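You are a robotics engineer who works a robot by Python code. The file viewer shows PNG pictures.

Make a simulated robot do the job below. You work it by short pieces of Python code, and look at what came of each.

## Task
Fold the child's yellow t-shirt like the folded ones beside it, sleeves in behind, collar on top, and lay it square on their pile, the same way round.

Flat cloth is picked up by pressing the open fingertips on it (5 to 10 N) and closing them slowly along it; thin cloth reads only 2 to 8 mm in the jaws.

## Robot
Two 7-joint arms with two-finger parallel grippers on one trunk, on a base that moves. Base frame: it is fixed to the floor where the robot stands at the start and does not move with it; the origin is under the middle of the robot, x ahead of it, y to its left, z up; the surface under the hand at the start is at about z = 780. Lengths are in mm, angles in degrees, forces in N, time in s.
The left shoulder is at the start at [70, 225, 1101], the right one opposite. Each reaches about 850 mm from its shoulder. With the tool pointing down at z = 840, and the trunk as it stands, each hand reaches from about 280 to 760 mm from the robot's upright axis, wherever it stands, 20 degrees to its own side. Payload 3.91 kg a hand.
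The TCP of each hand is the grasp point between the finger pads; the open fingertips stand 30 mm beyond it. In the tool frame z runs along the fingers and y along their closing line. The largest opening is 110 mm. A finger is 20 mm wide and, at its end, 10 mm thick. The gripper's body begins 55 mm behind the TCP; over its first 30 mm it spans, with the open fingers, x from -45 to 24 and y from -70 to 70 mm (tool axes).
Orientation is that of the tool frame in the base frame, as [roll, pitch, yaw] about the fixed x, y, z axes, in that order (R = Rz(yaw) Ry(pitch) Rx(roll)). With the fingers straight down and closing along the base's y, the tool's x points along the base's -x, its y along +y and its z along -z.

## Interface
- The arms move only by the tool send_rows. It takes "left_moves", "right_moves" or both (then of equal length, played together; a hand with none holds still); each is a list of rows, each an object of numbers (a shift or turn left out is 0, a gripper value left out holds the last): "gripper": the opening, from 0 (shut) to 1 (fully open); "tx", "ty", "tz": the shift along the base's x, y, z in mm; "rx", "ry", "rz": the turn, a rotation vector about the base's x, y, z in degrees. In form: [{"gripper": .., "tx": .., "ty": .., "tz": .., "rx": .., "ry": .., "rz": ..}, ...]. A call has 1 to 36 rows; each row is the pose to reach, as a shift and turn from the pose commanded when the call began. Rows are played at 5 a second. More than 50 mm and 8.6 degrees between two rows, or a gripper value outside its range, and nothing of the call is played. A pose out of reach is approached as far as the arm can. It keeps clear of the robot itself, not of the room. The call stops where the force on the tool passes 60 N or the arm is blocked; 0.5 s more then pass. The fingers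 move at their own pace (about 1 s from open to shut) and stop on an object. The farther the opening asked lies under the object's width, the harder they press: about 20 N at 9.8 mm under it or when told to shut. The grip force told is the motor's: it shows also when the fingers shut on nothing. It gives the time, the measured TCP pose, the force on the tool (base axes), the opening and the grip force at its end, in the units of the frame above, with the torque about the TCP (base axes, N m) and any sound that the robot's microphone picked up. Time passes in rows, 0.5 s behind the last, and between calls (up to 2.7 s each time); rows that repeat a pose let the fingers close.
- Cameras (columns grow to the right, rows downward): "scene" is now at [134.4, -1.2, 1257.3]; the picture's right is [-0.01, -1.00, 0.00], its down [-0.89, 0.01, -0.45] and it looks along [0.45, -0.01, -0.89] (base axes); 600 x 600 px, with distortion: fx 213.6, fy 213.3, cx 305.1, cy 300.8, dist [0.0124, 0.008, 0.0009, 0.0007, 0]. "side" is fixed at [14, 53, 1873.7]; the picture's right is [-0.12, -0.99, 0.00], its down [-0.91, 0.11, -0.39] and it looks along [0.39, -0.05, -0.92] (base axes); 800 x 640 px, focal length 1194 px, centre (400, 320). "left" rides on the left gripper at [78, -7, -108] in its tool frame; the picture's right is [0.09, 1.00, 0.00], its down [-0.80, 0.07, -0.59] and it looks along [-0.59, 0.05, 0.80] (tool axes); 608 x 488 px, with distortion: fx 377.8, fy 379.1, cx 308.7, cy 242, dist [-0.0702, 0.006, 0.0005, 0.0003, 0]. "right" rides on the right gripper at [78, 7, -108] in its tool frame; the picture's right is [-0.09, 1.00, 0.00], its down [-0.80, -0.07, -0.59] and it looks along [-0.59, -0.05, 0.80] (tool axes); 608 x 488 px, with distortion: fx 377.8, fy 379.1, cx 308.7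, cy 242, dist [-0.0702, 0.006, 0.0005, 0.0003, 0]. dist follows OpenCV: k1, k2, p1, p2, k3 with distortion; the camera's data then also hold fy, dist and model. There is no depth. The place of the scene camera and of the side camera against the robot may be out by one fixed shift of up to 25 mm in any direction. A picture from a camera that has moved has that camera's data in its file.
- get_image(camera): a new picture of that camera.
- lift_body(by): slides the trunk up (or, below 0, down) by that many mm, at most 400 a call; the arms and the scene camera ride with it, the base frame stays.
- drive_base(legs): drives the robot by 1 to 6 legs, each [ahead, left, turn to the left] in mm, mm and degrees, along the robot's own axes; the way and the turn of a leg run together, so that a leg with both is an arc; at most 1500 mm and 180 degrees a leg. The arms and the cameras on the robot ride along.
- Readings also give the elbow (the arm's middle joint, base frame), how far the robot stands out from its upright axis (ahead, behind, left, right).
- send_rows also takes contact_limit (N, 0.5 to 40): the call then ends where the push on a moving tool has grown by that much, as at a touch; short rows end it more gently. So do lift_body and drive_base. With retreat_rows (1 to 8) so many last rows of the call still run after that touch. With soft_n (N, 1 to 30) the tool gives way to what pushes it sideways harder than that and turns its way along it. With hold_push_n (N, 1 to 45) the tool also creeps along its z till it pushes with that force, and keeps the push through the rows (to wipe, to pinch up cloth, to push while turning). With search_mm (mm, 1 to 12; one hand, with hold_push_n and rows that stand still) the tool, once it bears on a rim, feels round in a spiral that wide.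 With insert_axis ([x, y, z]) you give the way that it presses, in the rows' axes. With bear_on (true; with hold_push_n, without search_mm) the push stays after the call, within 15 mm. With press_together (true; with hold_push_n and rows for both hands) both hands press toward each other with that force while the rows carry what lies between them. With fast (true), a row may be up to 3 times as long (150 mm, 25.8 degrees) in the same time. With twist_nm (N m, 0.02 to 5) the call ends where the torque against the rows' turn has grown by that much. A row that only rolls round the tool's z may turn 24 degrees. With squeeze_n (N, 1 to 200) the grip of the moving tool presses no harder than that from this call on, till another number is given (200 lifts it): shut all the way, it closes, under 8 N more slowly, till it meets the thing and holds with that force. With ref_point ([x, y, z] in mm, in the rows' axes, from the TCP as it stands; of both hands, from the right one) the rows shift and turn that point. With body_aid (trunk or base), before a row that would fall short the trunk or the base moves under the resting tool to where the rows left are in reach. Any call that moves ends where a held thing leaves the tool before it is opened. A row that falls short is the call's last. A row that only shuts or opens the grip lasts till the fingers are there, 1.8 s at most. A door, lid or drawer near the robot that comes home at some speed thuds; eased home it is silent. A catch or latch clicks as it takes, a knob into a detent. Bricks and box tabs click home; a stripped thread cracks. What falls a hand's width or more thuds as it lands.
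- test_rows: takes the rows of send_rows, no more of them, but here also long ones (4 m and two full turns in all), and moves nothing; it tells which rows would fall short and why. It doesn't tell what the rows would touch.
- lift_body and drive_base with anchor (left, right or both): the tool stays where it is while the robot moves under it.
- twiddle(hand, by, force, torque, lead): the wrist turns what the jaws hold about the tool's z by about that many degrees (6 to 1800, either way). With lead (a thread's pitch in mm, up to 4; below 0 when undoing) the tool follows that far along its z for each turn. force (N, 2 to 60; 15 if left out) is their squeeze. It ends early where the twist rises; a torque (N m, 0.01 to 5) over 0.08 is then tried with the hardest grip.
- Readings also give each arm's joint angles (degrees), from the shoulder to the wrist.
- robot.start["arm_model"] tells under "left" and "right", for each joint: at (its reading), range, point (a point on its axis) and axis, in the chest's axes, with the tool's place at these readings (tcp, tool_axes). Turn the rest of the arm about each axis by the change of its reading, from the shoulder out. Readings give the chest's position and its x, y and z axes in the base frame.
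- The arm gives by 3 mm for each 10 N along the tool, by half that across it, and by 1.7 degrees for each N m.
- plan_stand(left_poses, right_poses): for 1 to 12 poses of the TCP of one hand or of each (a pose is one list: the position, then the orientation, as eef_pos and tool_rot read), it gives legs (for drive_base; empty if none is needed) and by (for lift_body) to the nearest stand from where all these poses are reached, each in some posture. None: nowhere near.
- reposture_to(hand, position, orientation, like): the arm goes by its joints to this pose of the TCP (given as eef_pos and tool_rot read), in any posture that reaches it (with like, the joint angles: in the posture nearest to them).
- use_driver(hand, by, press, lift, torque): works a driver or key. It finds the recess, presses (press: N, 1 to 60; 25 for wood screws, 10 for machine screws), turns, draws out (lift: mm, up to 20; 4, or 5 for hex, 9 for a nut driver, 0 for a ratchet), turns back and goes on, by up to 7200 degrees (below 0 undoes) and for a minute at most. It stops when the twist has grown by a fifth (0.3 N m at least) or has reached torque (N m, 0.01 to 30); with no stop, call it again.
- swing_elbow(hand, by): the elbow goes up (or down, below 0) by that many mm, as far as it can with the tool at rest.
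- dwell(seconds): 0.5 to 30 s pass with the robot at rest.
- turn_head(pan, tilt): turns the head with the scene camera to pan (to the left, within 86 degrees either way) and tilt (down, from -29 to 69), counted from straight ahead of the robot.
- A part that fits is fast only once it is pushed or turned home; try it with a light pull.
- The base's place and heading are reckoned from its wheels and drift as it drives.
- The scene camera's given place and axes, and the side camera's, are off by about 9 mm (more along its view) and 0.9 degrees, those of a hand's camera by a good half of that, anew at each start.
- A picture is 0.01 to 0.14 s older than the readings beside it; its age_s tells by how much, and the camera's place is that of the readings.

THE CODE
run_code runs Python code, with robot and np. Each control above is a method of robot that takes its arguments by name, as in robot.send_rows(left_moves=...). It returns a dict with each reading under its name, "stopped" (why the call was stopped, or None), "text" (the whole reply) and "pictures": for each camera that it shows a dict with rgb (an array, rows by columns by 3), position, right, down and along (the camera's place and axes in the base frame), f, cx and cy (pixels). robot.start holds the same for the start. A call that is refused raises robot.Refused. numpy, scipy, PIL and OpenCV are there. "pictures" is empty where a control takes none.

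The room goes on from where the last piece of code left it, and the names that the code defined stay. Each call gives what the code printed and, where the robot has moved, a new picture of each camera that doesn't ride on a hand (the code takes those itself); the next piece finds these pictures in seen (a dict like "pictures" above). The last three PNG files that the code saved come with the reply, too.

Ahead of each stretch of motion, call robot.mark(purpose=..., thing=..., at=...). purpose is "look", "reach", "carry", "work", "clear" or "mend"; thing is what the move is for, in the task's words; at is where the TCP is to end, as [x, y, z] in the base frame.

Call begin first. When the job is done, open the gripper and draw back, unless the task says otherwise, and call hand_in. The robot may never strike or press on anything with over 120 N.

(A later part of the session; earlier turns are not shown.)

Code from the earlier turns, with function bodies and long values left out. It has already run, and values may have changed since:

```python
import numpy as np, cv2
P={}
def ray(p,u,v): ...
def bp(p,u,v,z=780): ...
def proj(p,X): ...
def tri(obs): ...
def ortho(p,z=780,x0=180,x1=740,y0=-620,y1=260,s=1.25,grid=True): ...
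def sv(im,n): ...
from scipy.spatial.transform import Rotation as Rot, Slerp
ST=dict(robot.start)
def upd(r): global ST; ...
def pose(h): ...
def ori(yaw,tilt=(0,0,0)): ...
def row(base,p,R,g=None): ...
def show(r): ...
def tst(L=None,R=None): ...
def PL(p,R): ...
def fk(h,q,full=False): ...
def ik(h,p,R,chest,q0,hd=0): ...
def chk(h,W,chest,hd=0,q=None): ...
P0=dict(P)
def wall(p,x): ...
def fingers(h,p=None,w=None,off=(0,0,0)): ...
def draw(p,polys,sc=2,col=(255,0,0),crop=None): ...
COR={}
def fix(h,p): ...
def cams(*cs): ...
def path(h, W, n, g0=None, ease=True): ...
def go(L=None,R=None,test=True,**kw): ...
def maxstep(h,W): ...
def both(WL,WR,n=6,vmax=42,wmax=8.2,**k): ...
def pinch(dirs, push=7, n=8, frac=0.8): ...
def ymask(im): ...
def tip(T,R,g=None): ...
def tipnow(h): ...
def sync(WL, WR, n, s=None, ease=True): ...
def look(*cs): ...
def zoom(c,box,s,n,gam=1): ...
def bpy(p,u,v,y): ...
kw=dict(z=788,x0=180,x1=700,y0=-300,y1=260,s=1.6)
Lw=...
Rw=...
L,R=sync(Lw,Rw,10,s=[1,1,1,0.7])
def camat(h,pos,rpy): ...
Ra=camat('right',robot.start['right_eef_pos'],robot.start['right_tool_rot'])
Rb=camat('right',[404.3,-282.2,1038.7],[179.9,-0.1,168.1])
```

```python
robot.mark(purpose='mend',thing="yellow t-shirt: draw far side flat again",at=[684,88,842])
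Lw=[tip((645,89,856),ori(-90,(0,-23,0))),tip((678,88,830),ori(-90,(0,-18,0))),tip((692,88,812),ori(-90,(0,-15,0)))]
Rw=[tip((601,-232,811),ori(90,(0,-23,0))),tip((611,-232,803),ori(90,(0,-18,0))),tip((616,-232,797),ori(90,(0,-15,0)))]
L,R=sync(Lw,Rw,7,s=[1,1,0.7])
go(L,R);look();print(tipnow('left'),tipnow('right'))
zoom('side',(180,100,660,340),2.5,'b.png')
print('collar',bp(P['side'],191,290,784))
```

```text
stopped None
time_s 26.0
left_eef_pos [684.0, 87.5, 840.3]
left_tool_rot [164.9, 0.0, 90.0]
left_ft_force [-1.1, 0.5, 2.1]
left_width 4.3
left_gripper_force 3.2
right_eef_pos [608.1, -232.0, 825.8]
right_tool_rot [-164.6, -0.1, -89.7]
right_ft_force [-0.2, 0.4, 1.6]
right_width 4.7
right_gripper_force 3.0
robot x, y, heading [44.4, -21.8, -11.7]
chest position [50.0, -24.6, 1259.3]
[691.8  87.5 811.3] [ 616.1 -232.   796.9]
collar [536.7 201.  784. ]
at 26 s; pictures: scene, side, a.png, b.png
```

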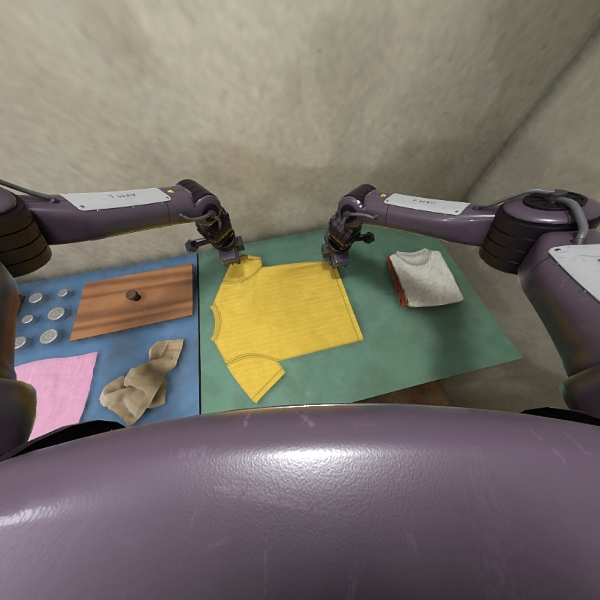

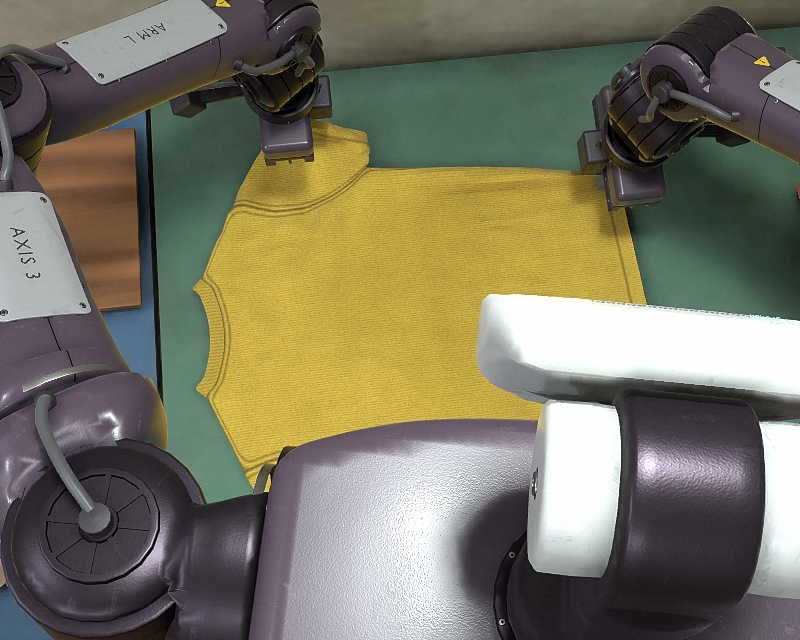

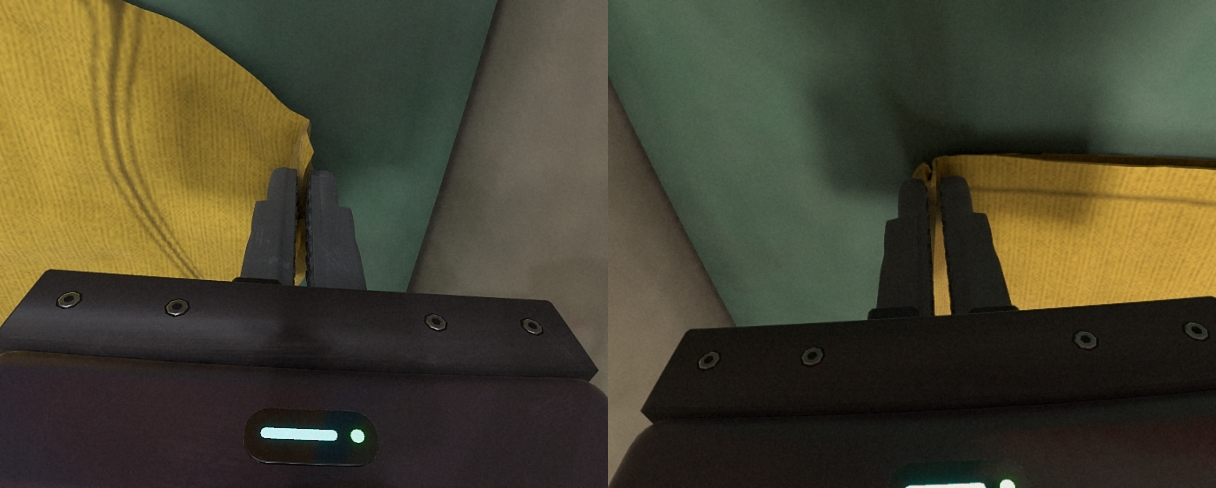

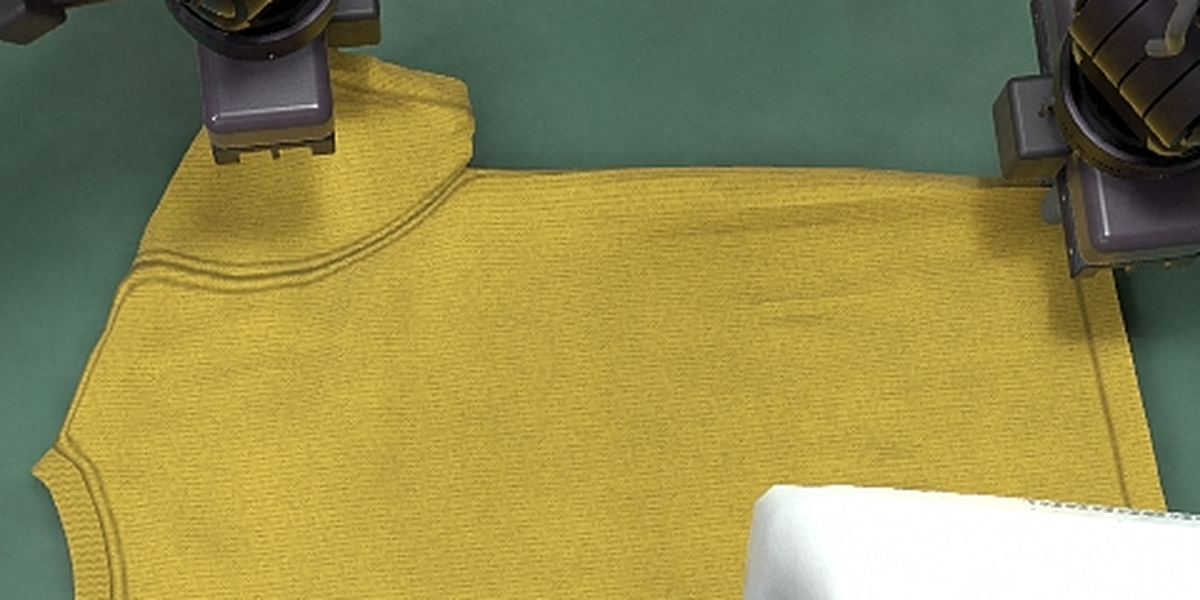

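```python
robot.mark(purpose='work',thing="yellow t-shirt: fold far side and sleeve in",at=[462,92,821])
Lw=[tip((660,90,838),ori(-90,(0,-24,0))),tip((600,93,850),ori(-90,(0,-35,0))),tip((545,95,843),ori(-90,(0,-45,0))),tip((503,95,822),ori(-90,(0,-50,0))),tip((485,93,803),ori(-90,(0,-50,0)))]
Rw=[tip((605,-233,806),ori(90,(0,-24,0))),tip((587,-234,812),ori(90,(0,-35,0))),tip((570,-234,812),ori(90,(0,-45,0))),tip((557,-234,806),ori(90,(0,-50,0))),tip((551,-232,800),ori(90,(0,-50,0)))]
L,R=sync(Lw,Rw,15,s=[0.8,1,1,0.9,0.6])
go(L,R);look();print(tipnow('left'),tipnow('right'))
zoom('side',(180,140,660,380),2.5,'b.png');sv(ortho(P['scene'],**kw),'c.png')
def topedge(us):
    m=ymask(P['side']['rgb'])
    for u in us:
        v=np.where(m[100:,u])[0]
        if len(v):print(u,v[0]+100,bp(P['side'],u,v[0]+99.5,790)+[6,2,0])
topedge([215,240,270,300,350,400,450,500,550,590,620])
```

```text
stopped None
time_s 32.2
left_eef_pos [461.8, 93.9, 822.5]
left_tool_rot [130.1, -0.1, 90.1]
left_ft_force [1.2, 1.6, 3.4]
left_width 4.3
left_gripper_force 2.9
right_eef_pos [527.7, -233.1, 819.5]
right_tool_rot [-130.2, 0.5, -89.8]
right_ft_force [-3.5, 1.9, 2.2]
right_width 4.7
right_gripper_force 3.2
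robot x, y, heading [44.4, -21.8, -11.7]
chest position [47.6, -24.6, 1259.7]
[484.7  94.  803.2] [ 550.6 -232.9  800.1]
215 260 [570.8 176.4 790. ]
240 233 [598.4 149.2 790. ]
270 238 [589.  119.3 790. ]
300 242 [580.8  89.4 790. ]
350 236 [581.5  38.2 790. ]
400 231 [581. -13. 790.]
450 227 [579.4 -64.3 790. ]
500 222 [ 579.  -115.9  790. ]
550 218 [ 577.4 -167.5  790. ]
590 216 [ 574.7 -208.6  790. ]
at 32 s; pictures: scene, side, a.png, b.png, c.png
```

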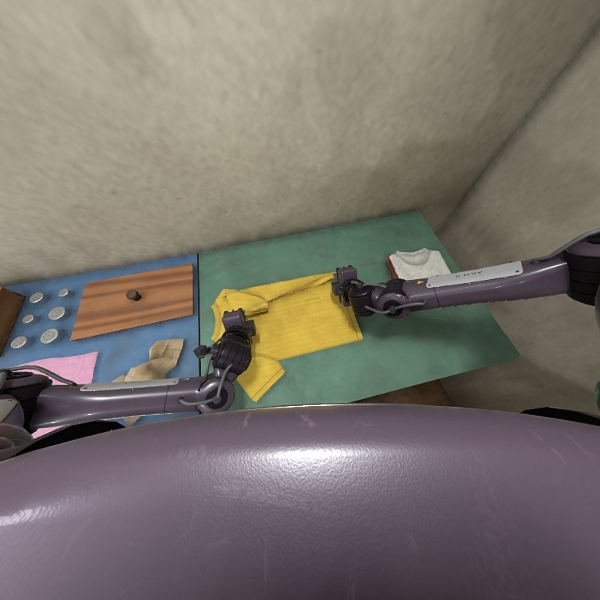

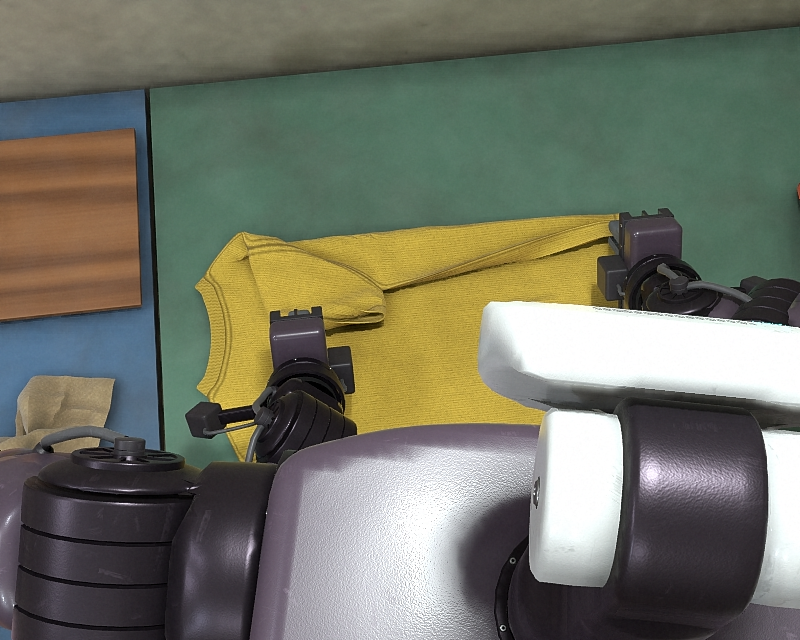

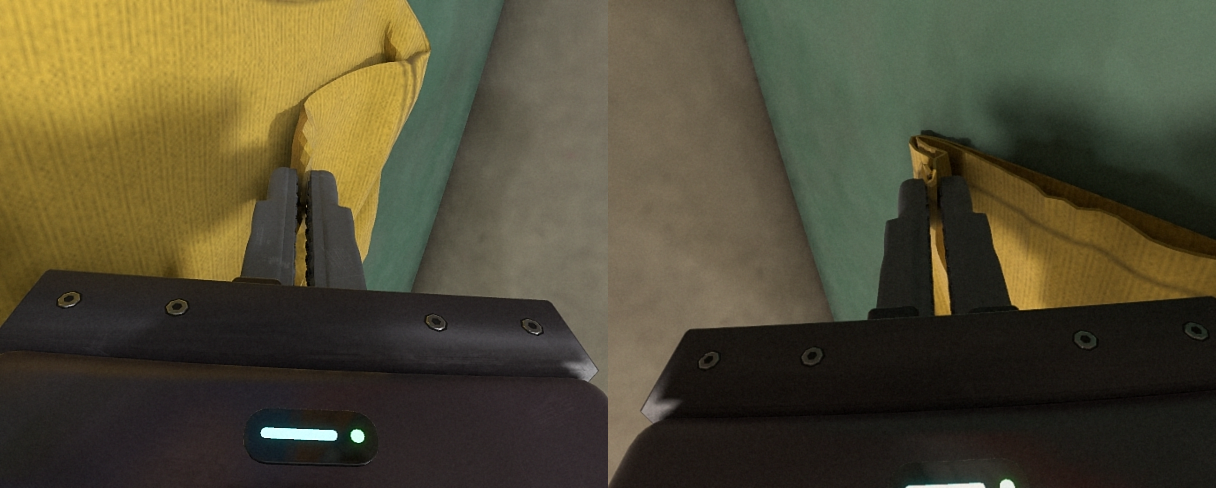

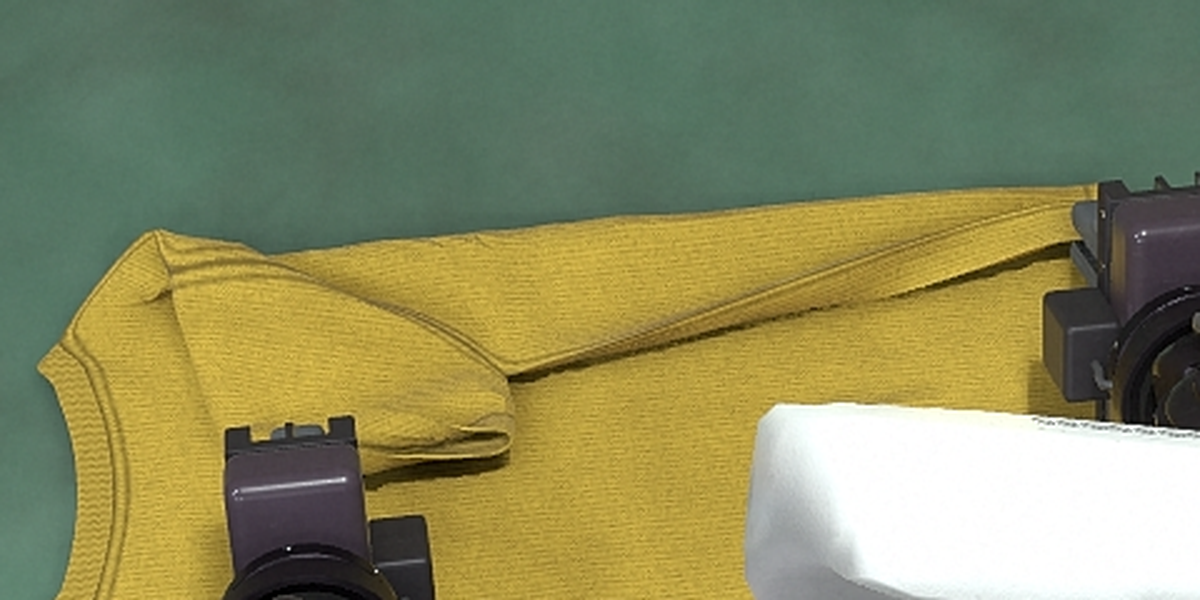

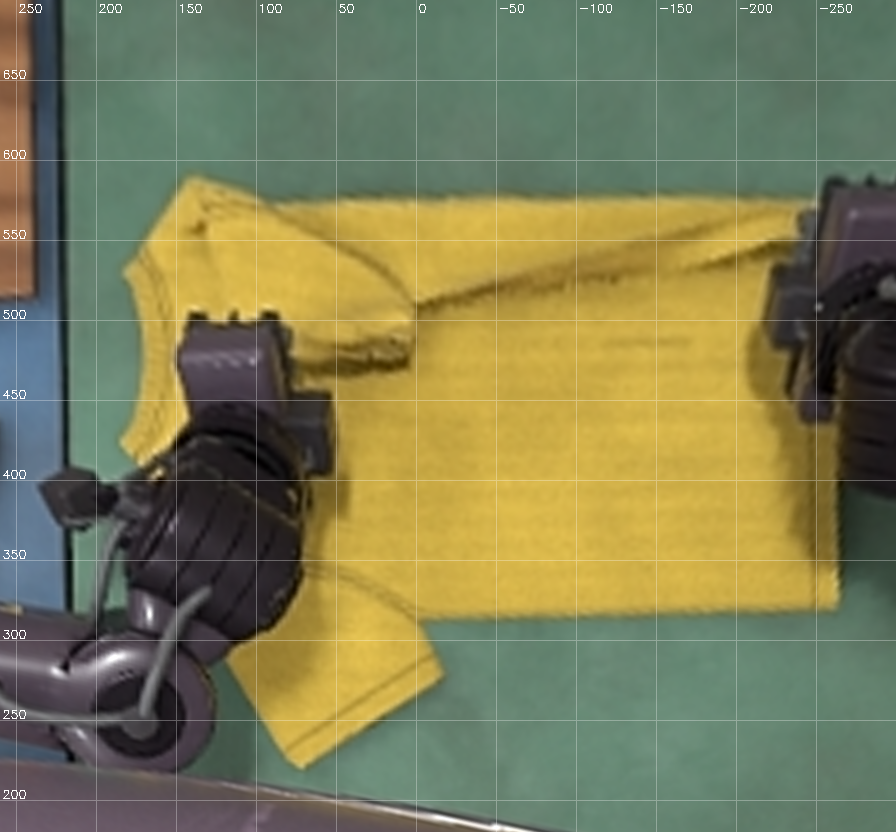

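```python
Lw=[tip((476,88,808),ori(-90,(0,-50,0))),tip((467,83,804),ori(-90,(0,-50,0)))]
L,R=sync(Lw,None,4)
go(L,None);look();print(tipnow('left'),tipnow('right'))
zoom('side',(180,140,660,380),2.5,'b.png');sv(ortho(P['scene'],**kw),'c.png')
topedge([215,240,270,300,350,400,450,500,550,590,620]);print(ST['left_joint angles'],ST['left_elbow'])
```

```text
stopped None
time_s 33.4
left_eef_pos [443.7, 82.6, 823.3]
left_tool_rot [130.2, -0.1, 90.1]
left_ft_force [2.4, 3.0, 2.2]
left_width 4.3
left_gripper_force 2.8
right_eef_pos [527.6, -233.1, 819.8]
right_tool_rot [-130.2, 0.5, -89.8]
right_ft_force [-3.3, 1.5, 2.2]
right_width 4.7
right_gripper_force 3.1
robot x, y, heading [44.4, -21.8, -11.7]
chest position [47.2, -24.7, 1259.9]
[466.6  82.7 803.9] [ 550.5 -232.9  800.4]
215 259 [571.9 176.3 790. ]
240 248 [581.3 150.4 790. ]
270 251 [574.3 120.5 790. ]
300 245 [577.4  89.7 790. ]
350 238 [579.2  38.5 790. ]
400 232 [579.9 -12.9 790. ]
450 226 [580.6 -64.4 790. ]
500 222 [ 579.  -115.9  790. ]
550 218 [ 577.4 -167.5  790. ]
590 216 [ 574.7 -208.6  790. ]
[21.1, 47.6, -98.0, 116.6, 79.3, -56.9, -57.3] [274.0, 370.0, 1057.0]
at 34 s; pictures: scene, side, a.png, b.png, c.png
```

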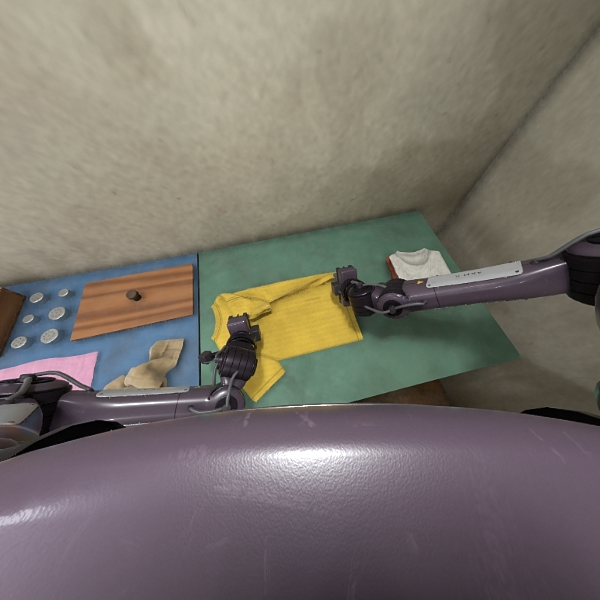

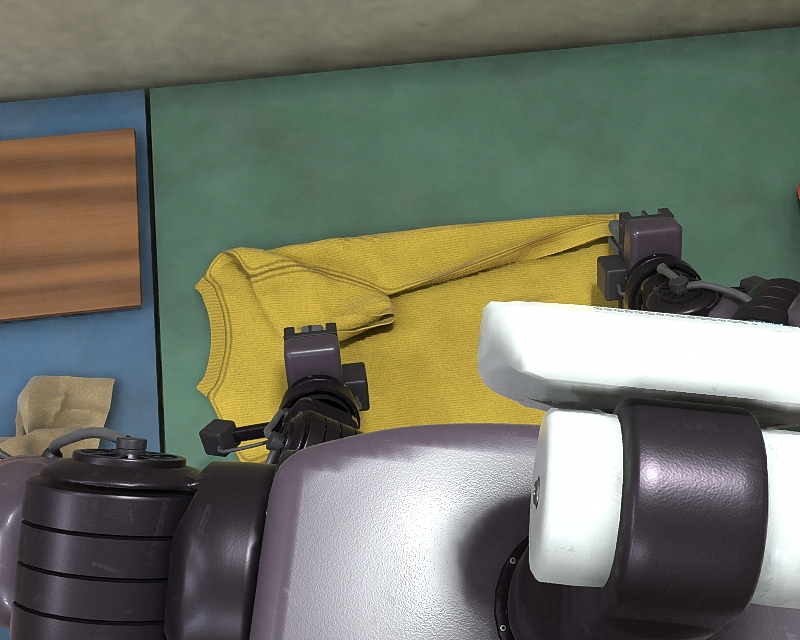

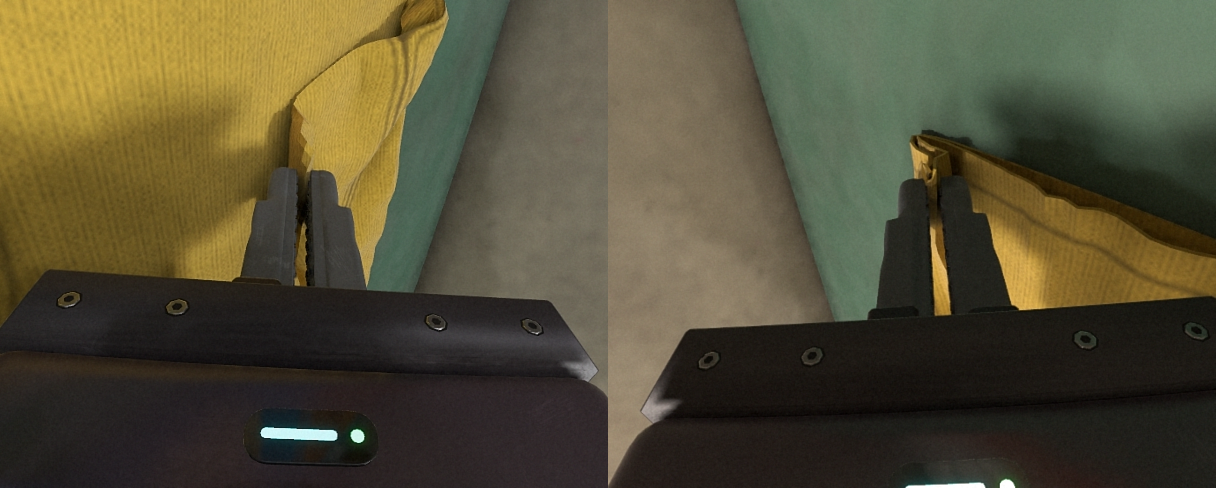

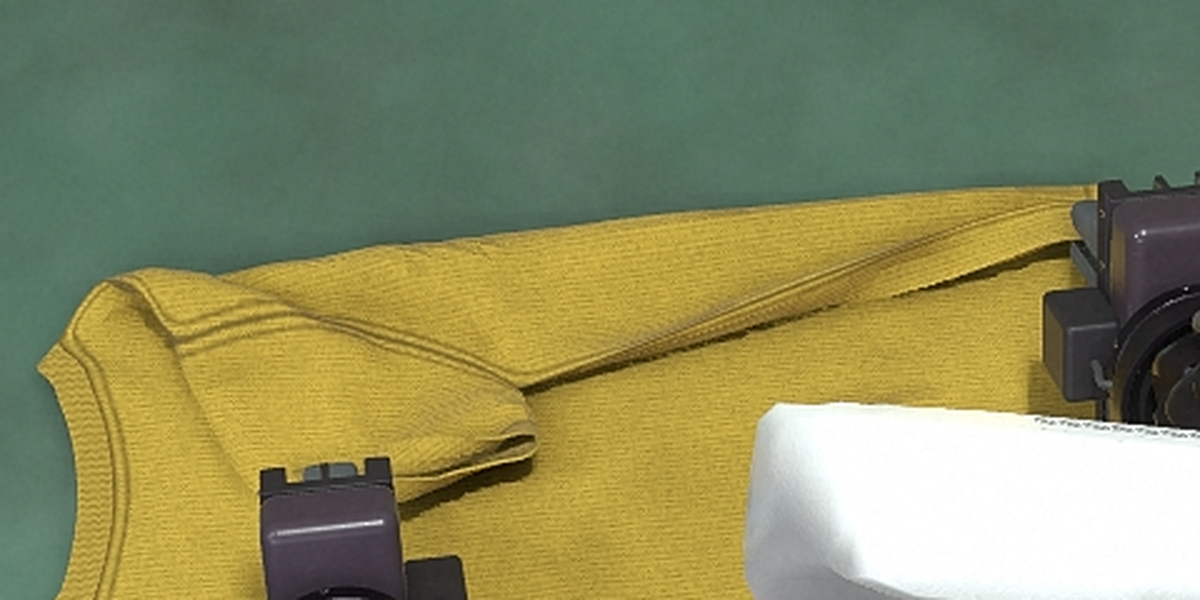

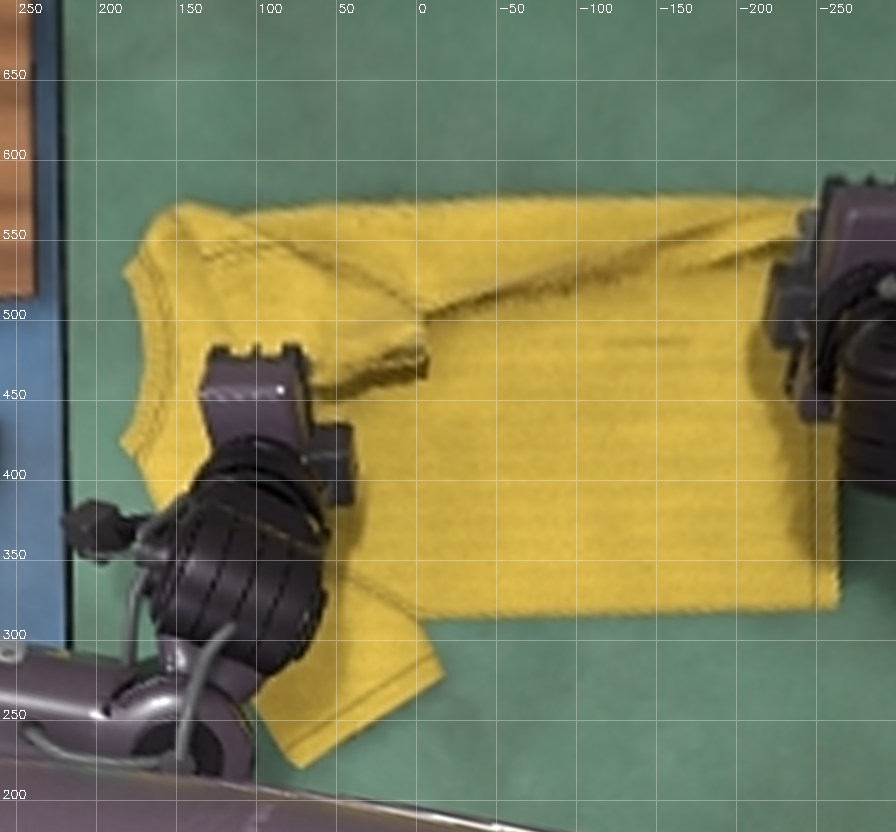

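```python
relL=[tip((462,83,807),ori(-90,(0,-50,0)),18),tip((435,83,818),ori(-90,(0,-48,0)),24),tip((380,85,850),ori(-90,(0,-32,0)),36),tip((300,87,850),ori(-90,(0,-10,0)),40),tip((256,87,815),ori(-90),40)]
relR=[tip((546,-233,804),ori(90,(0,-50,0)),18),tip((518,-233,814),ori(90,(0,-48,0)),24),tip((460,-232,845),ori(90,(0,-32,0)),32),tip((385,-231,845),ori(90,(0,-10,0)),32),tip((340,-230,815),ori(90),32)]
fL=[tip((256,87,782),ori(-90)),tip((330,90,845),ori(-90,(0,15,0))),tip((450,90,845),ori(-90,(0,30,0))),tip((520,85,802),ori(-90,(0,38,0))),tip((560,85,825),ori(-90,(0,35,0)))]
fR=[tip((340,-230,782),ori(90)),tip((375,-230,812),ori(90,(0,15,0))),tip((410,-230,812),ori(90,(0,30,0))),tip((440,-230,800),ori(90,(0,40,0))),tip((480,-230,825),ori(90,(0,40,0)))]
tst(relL+fL,relR+fR)
L,R=sync(relL,relR,20,s=[1,0.8,1,1,1]);print(maxstep('left',L),maxstep('right',R));tst(L,R)
```

```text
left hand would fall short: row 3, 4, 5, 6, 7, 8, 9, 10 (row 3: the arm would meet the robot's body; short by 6.0 mm and 2.0 degrees; the last pose is in reach with the trunk moved by -50.0 mm; with body_aid the robot looks for a place from which the rows are in reach)
right hand would fall short: row 9, 10 (row 9: joint 3 at its end (1 is at the shoulder); short by 7.0 mm and 2.0 degrees; the last pose is in reach with the trunk moved by 50.0 mm; with body_aid the robot looks for a place from which the rows are in reach) 

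(np.float64(22.317425909367206), np.float64(7.245042273272644)) (np.float64(21.540578826738567), np.float64(7.245042381572752))
left hand would fall short: row 12, 13, 14, 15, 16, 17, 18, 19, 20 (row 12: the arm would meet the robot's body; short by 21.0 mm and 7.0 degrees; another posture of the arm reaches the last pose; with body_aid the robot looks for a place from which the rows are in reach)
at 34 s; pictures: scene, side
```

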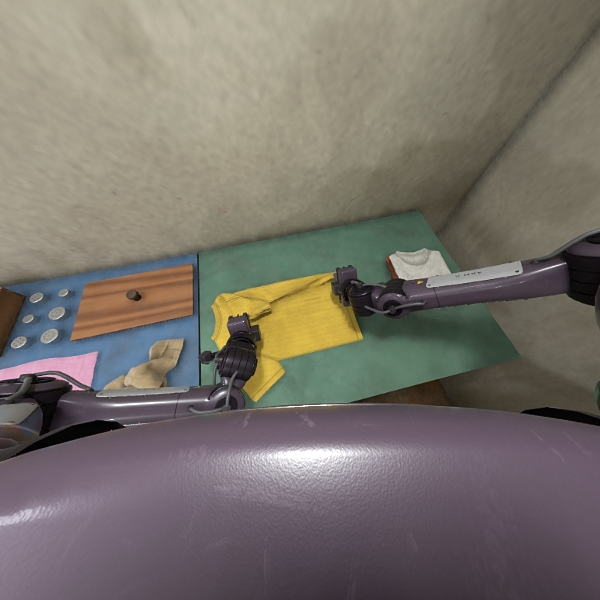

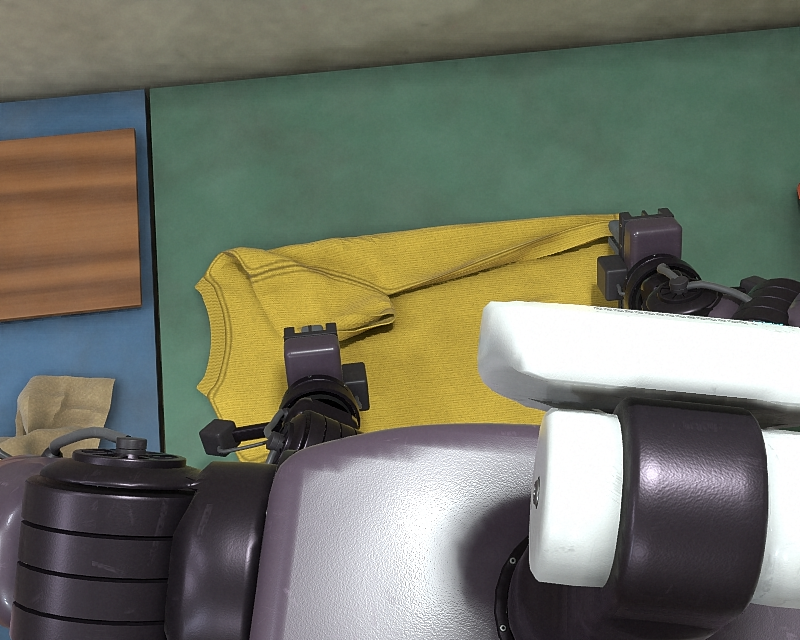

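```python
for nm,mid in dict(a=[tip((420,85,860),ori(-90,(0,-22,0)),36),tip((350,87,860),ori(-90,(0,0,0)),40)],
                   b=[tip((420,85,860),ori(-90,(0,-15,0)),36),tip((370,87,860),ori(-90,(0,12,0)),40)],
                   c=[tip((420,85,850),ori(-90,(0,-25,0)),36),tip((400,87,850),ori(-90,(0,5,0)),40)],
                   d=[tip((420,120,860),ori(-90,(0,-22,0)),36),tip((350,150,860),ori(-90,(0,0,0)),40)],
                   e=[tip((420,70,860),ori(-90,(10,-22,0)),36),tip((350,60,860),ori(-90,(15,0,0)),40)],
                   f=[tip((420,85,860),ori(-90,(-10,-22,0)),36),tip((350,87,860),ori(-90,(-15,0,0)),40)]).items():
    W=relL[:2]+mid+relL[-1:]
    L,_=sync(W,None,24,s=[0.8,0.6,1.2,1.2,1.2]);print(nm,maxstep('left',L));tst(L+fL,None)
```

```text
a (np.float64(16.698590341504374), np.float64(7.092886248977002))
left hand would fall short: row 26, 27, 28, 29 (row 26: joint 6 at its end (1 is at the shoulder); short by 14.0 mm and 2.0 degrees; the last pose is in reach with the trunk moved by -50.0 mm; with body_aid the robot looks for a place from which the rows are in reach) 

b (np.float64(21.379494023321513), np.float64(9.122893967435225))
left hand would fall short: row 16, 17, 18, 19, 26, 27, 28, 29 (row 16: joint 6 at its end (1 is at the shoulder); short by 10.0 mm and 5.0 degrees; the last pose is in reach with the trunk moved by -50.0 mm; with body_aid the robot looks for a place from which the rows are in reach) 

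c (np.float64(27.145921240125855), np.float64(8.423376169985538))
left hand would fall short: row 26, 27, 28, 29 (row 26: joint 6 at its end (1 is at the shoulder); short by 14.0 mm and 2.0 degrees; the last pose is in reach with the trunk moved by -50.0 mm; with body_aid the robot looks for a place from which the rows are in reach) 

d (np.float64(20.040962445246826), np.float64(7.092886248977002))
left hand would fall short: row 26, 27, 28, 29 (row 26: joint 6 at its end (1 is at the shoulder); short by 15.0 mm and 2.0 degrees; the last pose is in reach with the trunk moved by -50.0 mm; with body_aid the robot looks for a place from which the rows are in reach) 

e (np.float64(17.66021505225239), np.float64(7.654902531793917))
left hand would fall short: row 11, 12, 13, 14, 15, 16, 17, 18, 19, 20, 21, 22, 23, 24, 25, 26, 27, 28, 29 (row 11: the arm would meet the robot's body; short by 4.0 mm and 2.0 degrees; the last pose is in reach with the trunk moved by -50.0 mm; with body_aid the robot looks for a place from which the rows are in reach) 

f (np.float64(16.672189825863466), np.float64(7.654990047338197))
left hand would fall short: row 29 (row 29: joint 3, 5 at its end (1 is at the shoulder); short by 13.0 mm and 1.0 degrees; the last pose is in reach with the trunk moved by -50.0 mm; with body_aid the robot looks for a place from which the rows are in reach)
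at 34 s; pictures: scene, side
```

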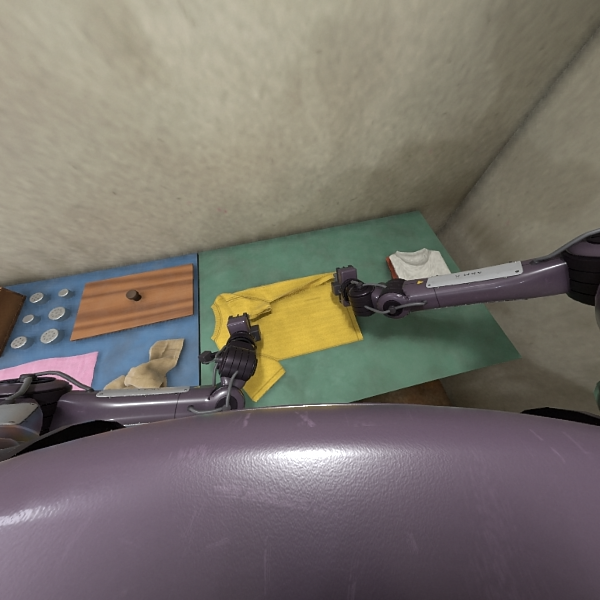

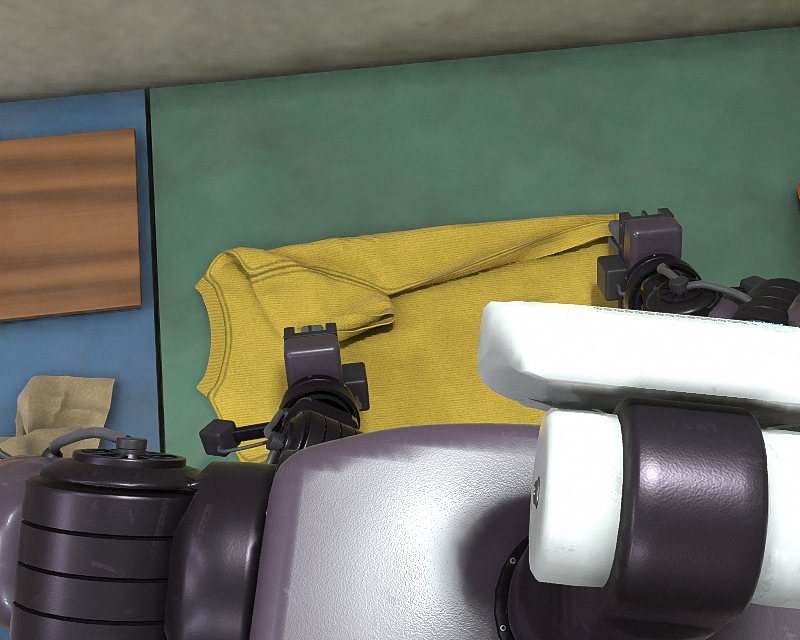

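```python
relL=[tip((462,83,807),ori(-90,(0,-50,0)),18),tip((435,83,818),ori(-90,(0,-48,0)),24),tip((420,85,860),ori(-90,(-10,-22,0)),36)]
relR=[tip((546,-233,804),ori(90,(0,-50,0)),18),tip((518,-233,814),ori(90,(0,-48,0)),24),tip((470,-232,855),ori(90,(0,-24,0)),32)]
robot.mark(purpose='clear',thing="yellow t-shirt: let go of far side",at=[409,90,888])
L,R=sync(relL,relR,13,s=[1,0.7,1.3],ease=False)
go(L,R);look();print(ST['left_joint angles'],ST['left_elbow'])
zoom('side',(180,140,660,380),2.5,'b.png');sv(ortho(P['scene'],**kw),'c.png')
```

```text
stopped None
time_s 37.9
left_eef_pos [409.0, 91.0, 887.7]
left_tool_rot [157.6, 9.8, 88.2]
left_ft_force [-1.2, 0.9, 2.0]
left_width 36.3
left_gripper_force 0.1
right_eef_pos [458.5, -231.7, 882.1]
right_tool_rot [-156.1, -0.4, -89.8]
right_ft_force [0.1, 1.9, 2.5]
right_width 30.8
right_gripper_force 0.3
robot x, y, heading [44.4, -21.8, -11.7]
chest position [46.9, -24.5, 1259.1]
[-25.9, -5.3, 14.2, 136.0, -79.0, -77.4, -11.7] [42.0, 183.0, 982.0]
at 38 s; pictures: scene, side, a.png, b.png, c.png
```

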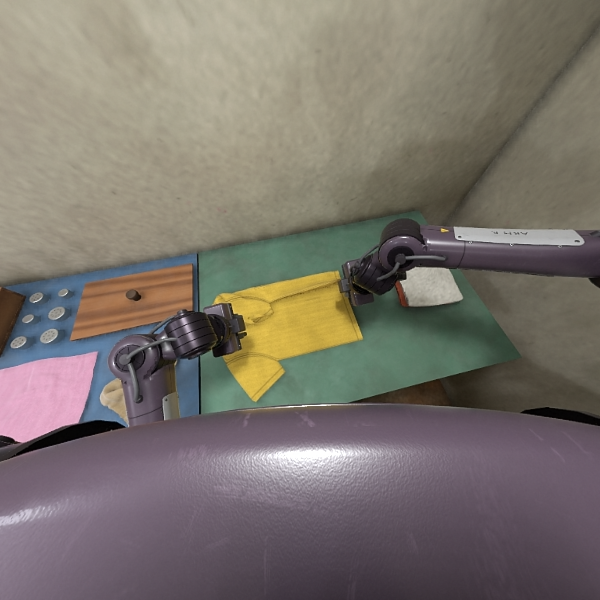

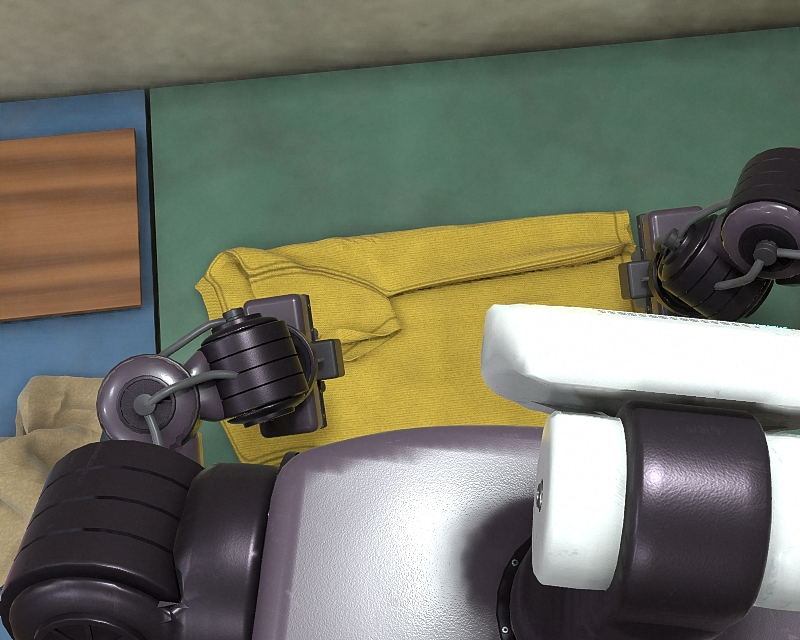

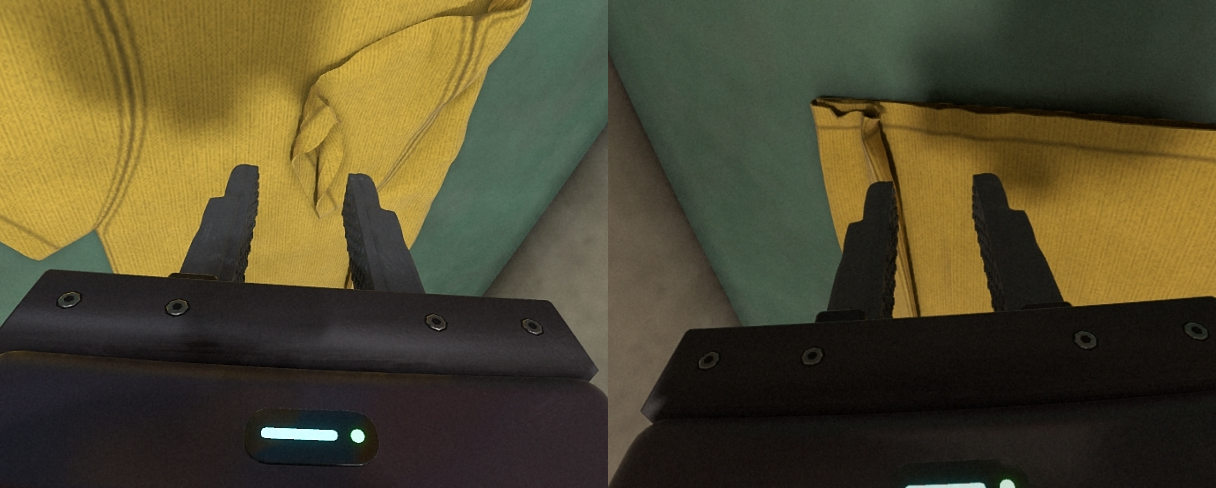

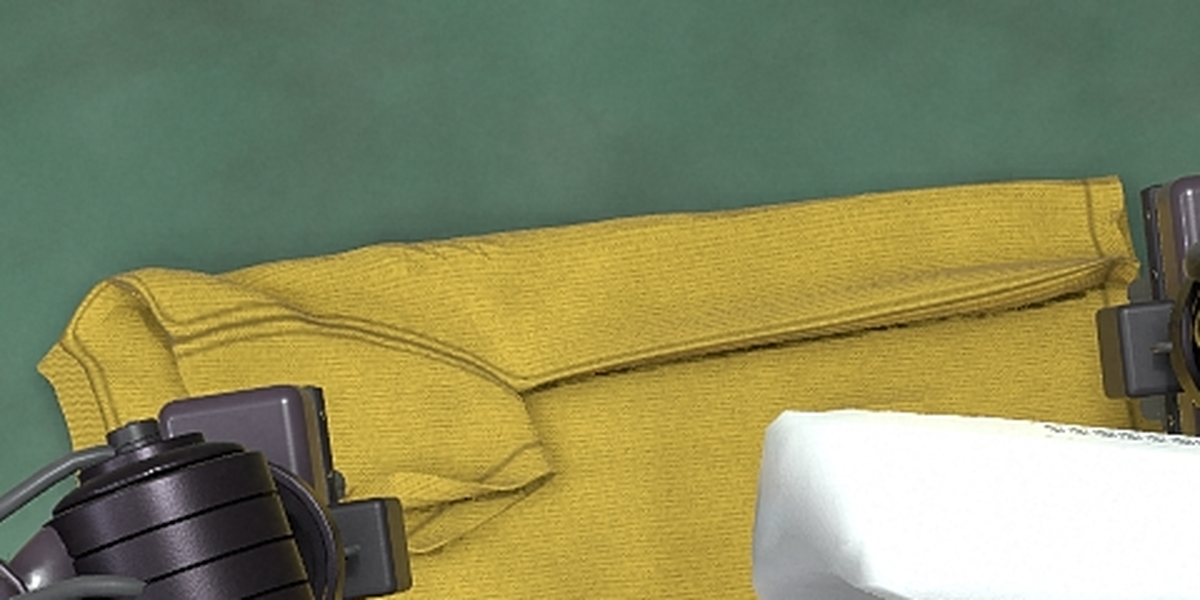

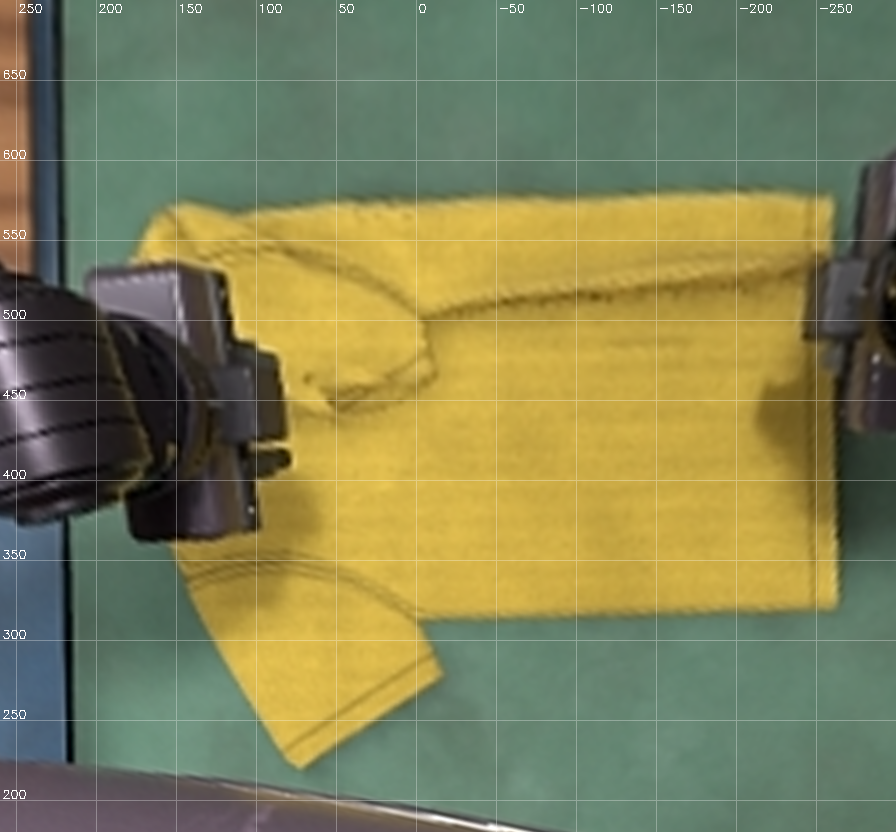

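```python
zoom('left',(240,0,540,260),4,'b.png',0.9);zoom('right',(180,70,360,250),5,'c.png',0.8)
Lc=P['left'];Rc=P['right']
print('near pit',bp(Lc,96,230,784),'cuff',bp(Lc,38,261,784))
for z in(790,800,810):print(z,bp(Lc,290,160,z),bp(Lc,320,95,z),bp(Lc,345,150,z))
apL=[tip((340,87,850),ori(-90,(-6,-3,0)),38),tip((256,87,815),ori(-90),38)]
apR=[tip((390,-231,845),ori(90,(0,-8,0)),30),tip((338,-230,815),ori(90),30)]
L,R=both(apL,apR);print(len(L));tst(L+fL,R+fR)
```

```text
near pit [322.8  11.8 784. ] cuff [284.1  -5.8 784. ]
790 [443.9  49.7 790. ] [457.8  91.7 790. ] [481.9  52.6 790. ]
800 [439.7  57.1 800. ] [452.9  96.8 800. ] [475.7  59.8 800. ]
810 [435.6  64.4 810. ] [448.  101.9 810. ] [469.5  67.  810. ]
7
left hand would fall short: row 9, 10, 11, 12 (row 9: joint 6 at its end (1 is at the shoulder); short by 15.0 mm and 2.0 degrees; the last pose is in reach with the trunk moved by -50.0 mm; with body_aid the robot looks for a place from which the rows are in reach)
right hand would fall short: row 11, 12 (row 11: joint 3, 5 at its end (1 is at the shoulder); short by 6.0 mm and 2.0 degrees; the last pose is in reach with the trunk moved by 50.0 mm; with body_aid the robot looks for a place from which the rows are in reach)
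at 38 s; pictures: scene, side, b.png, c.png
```

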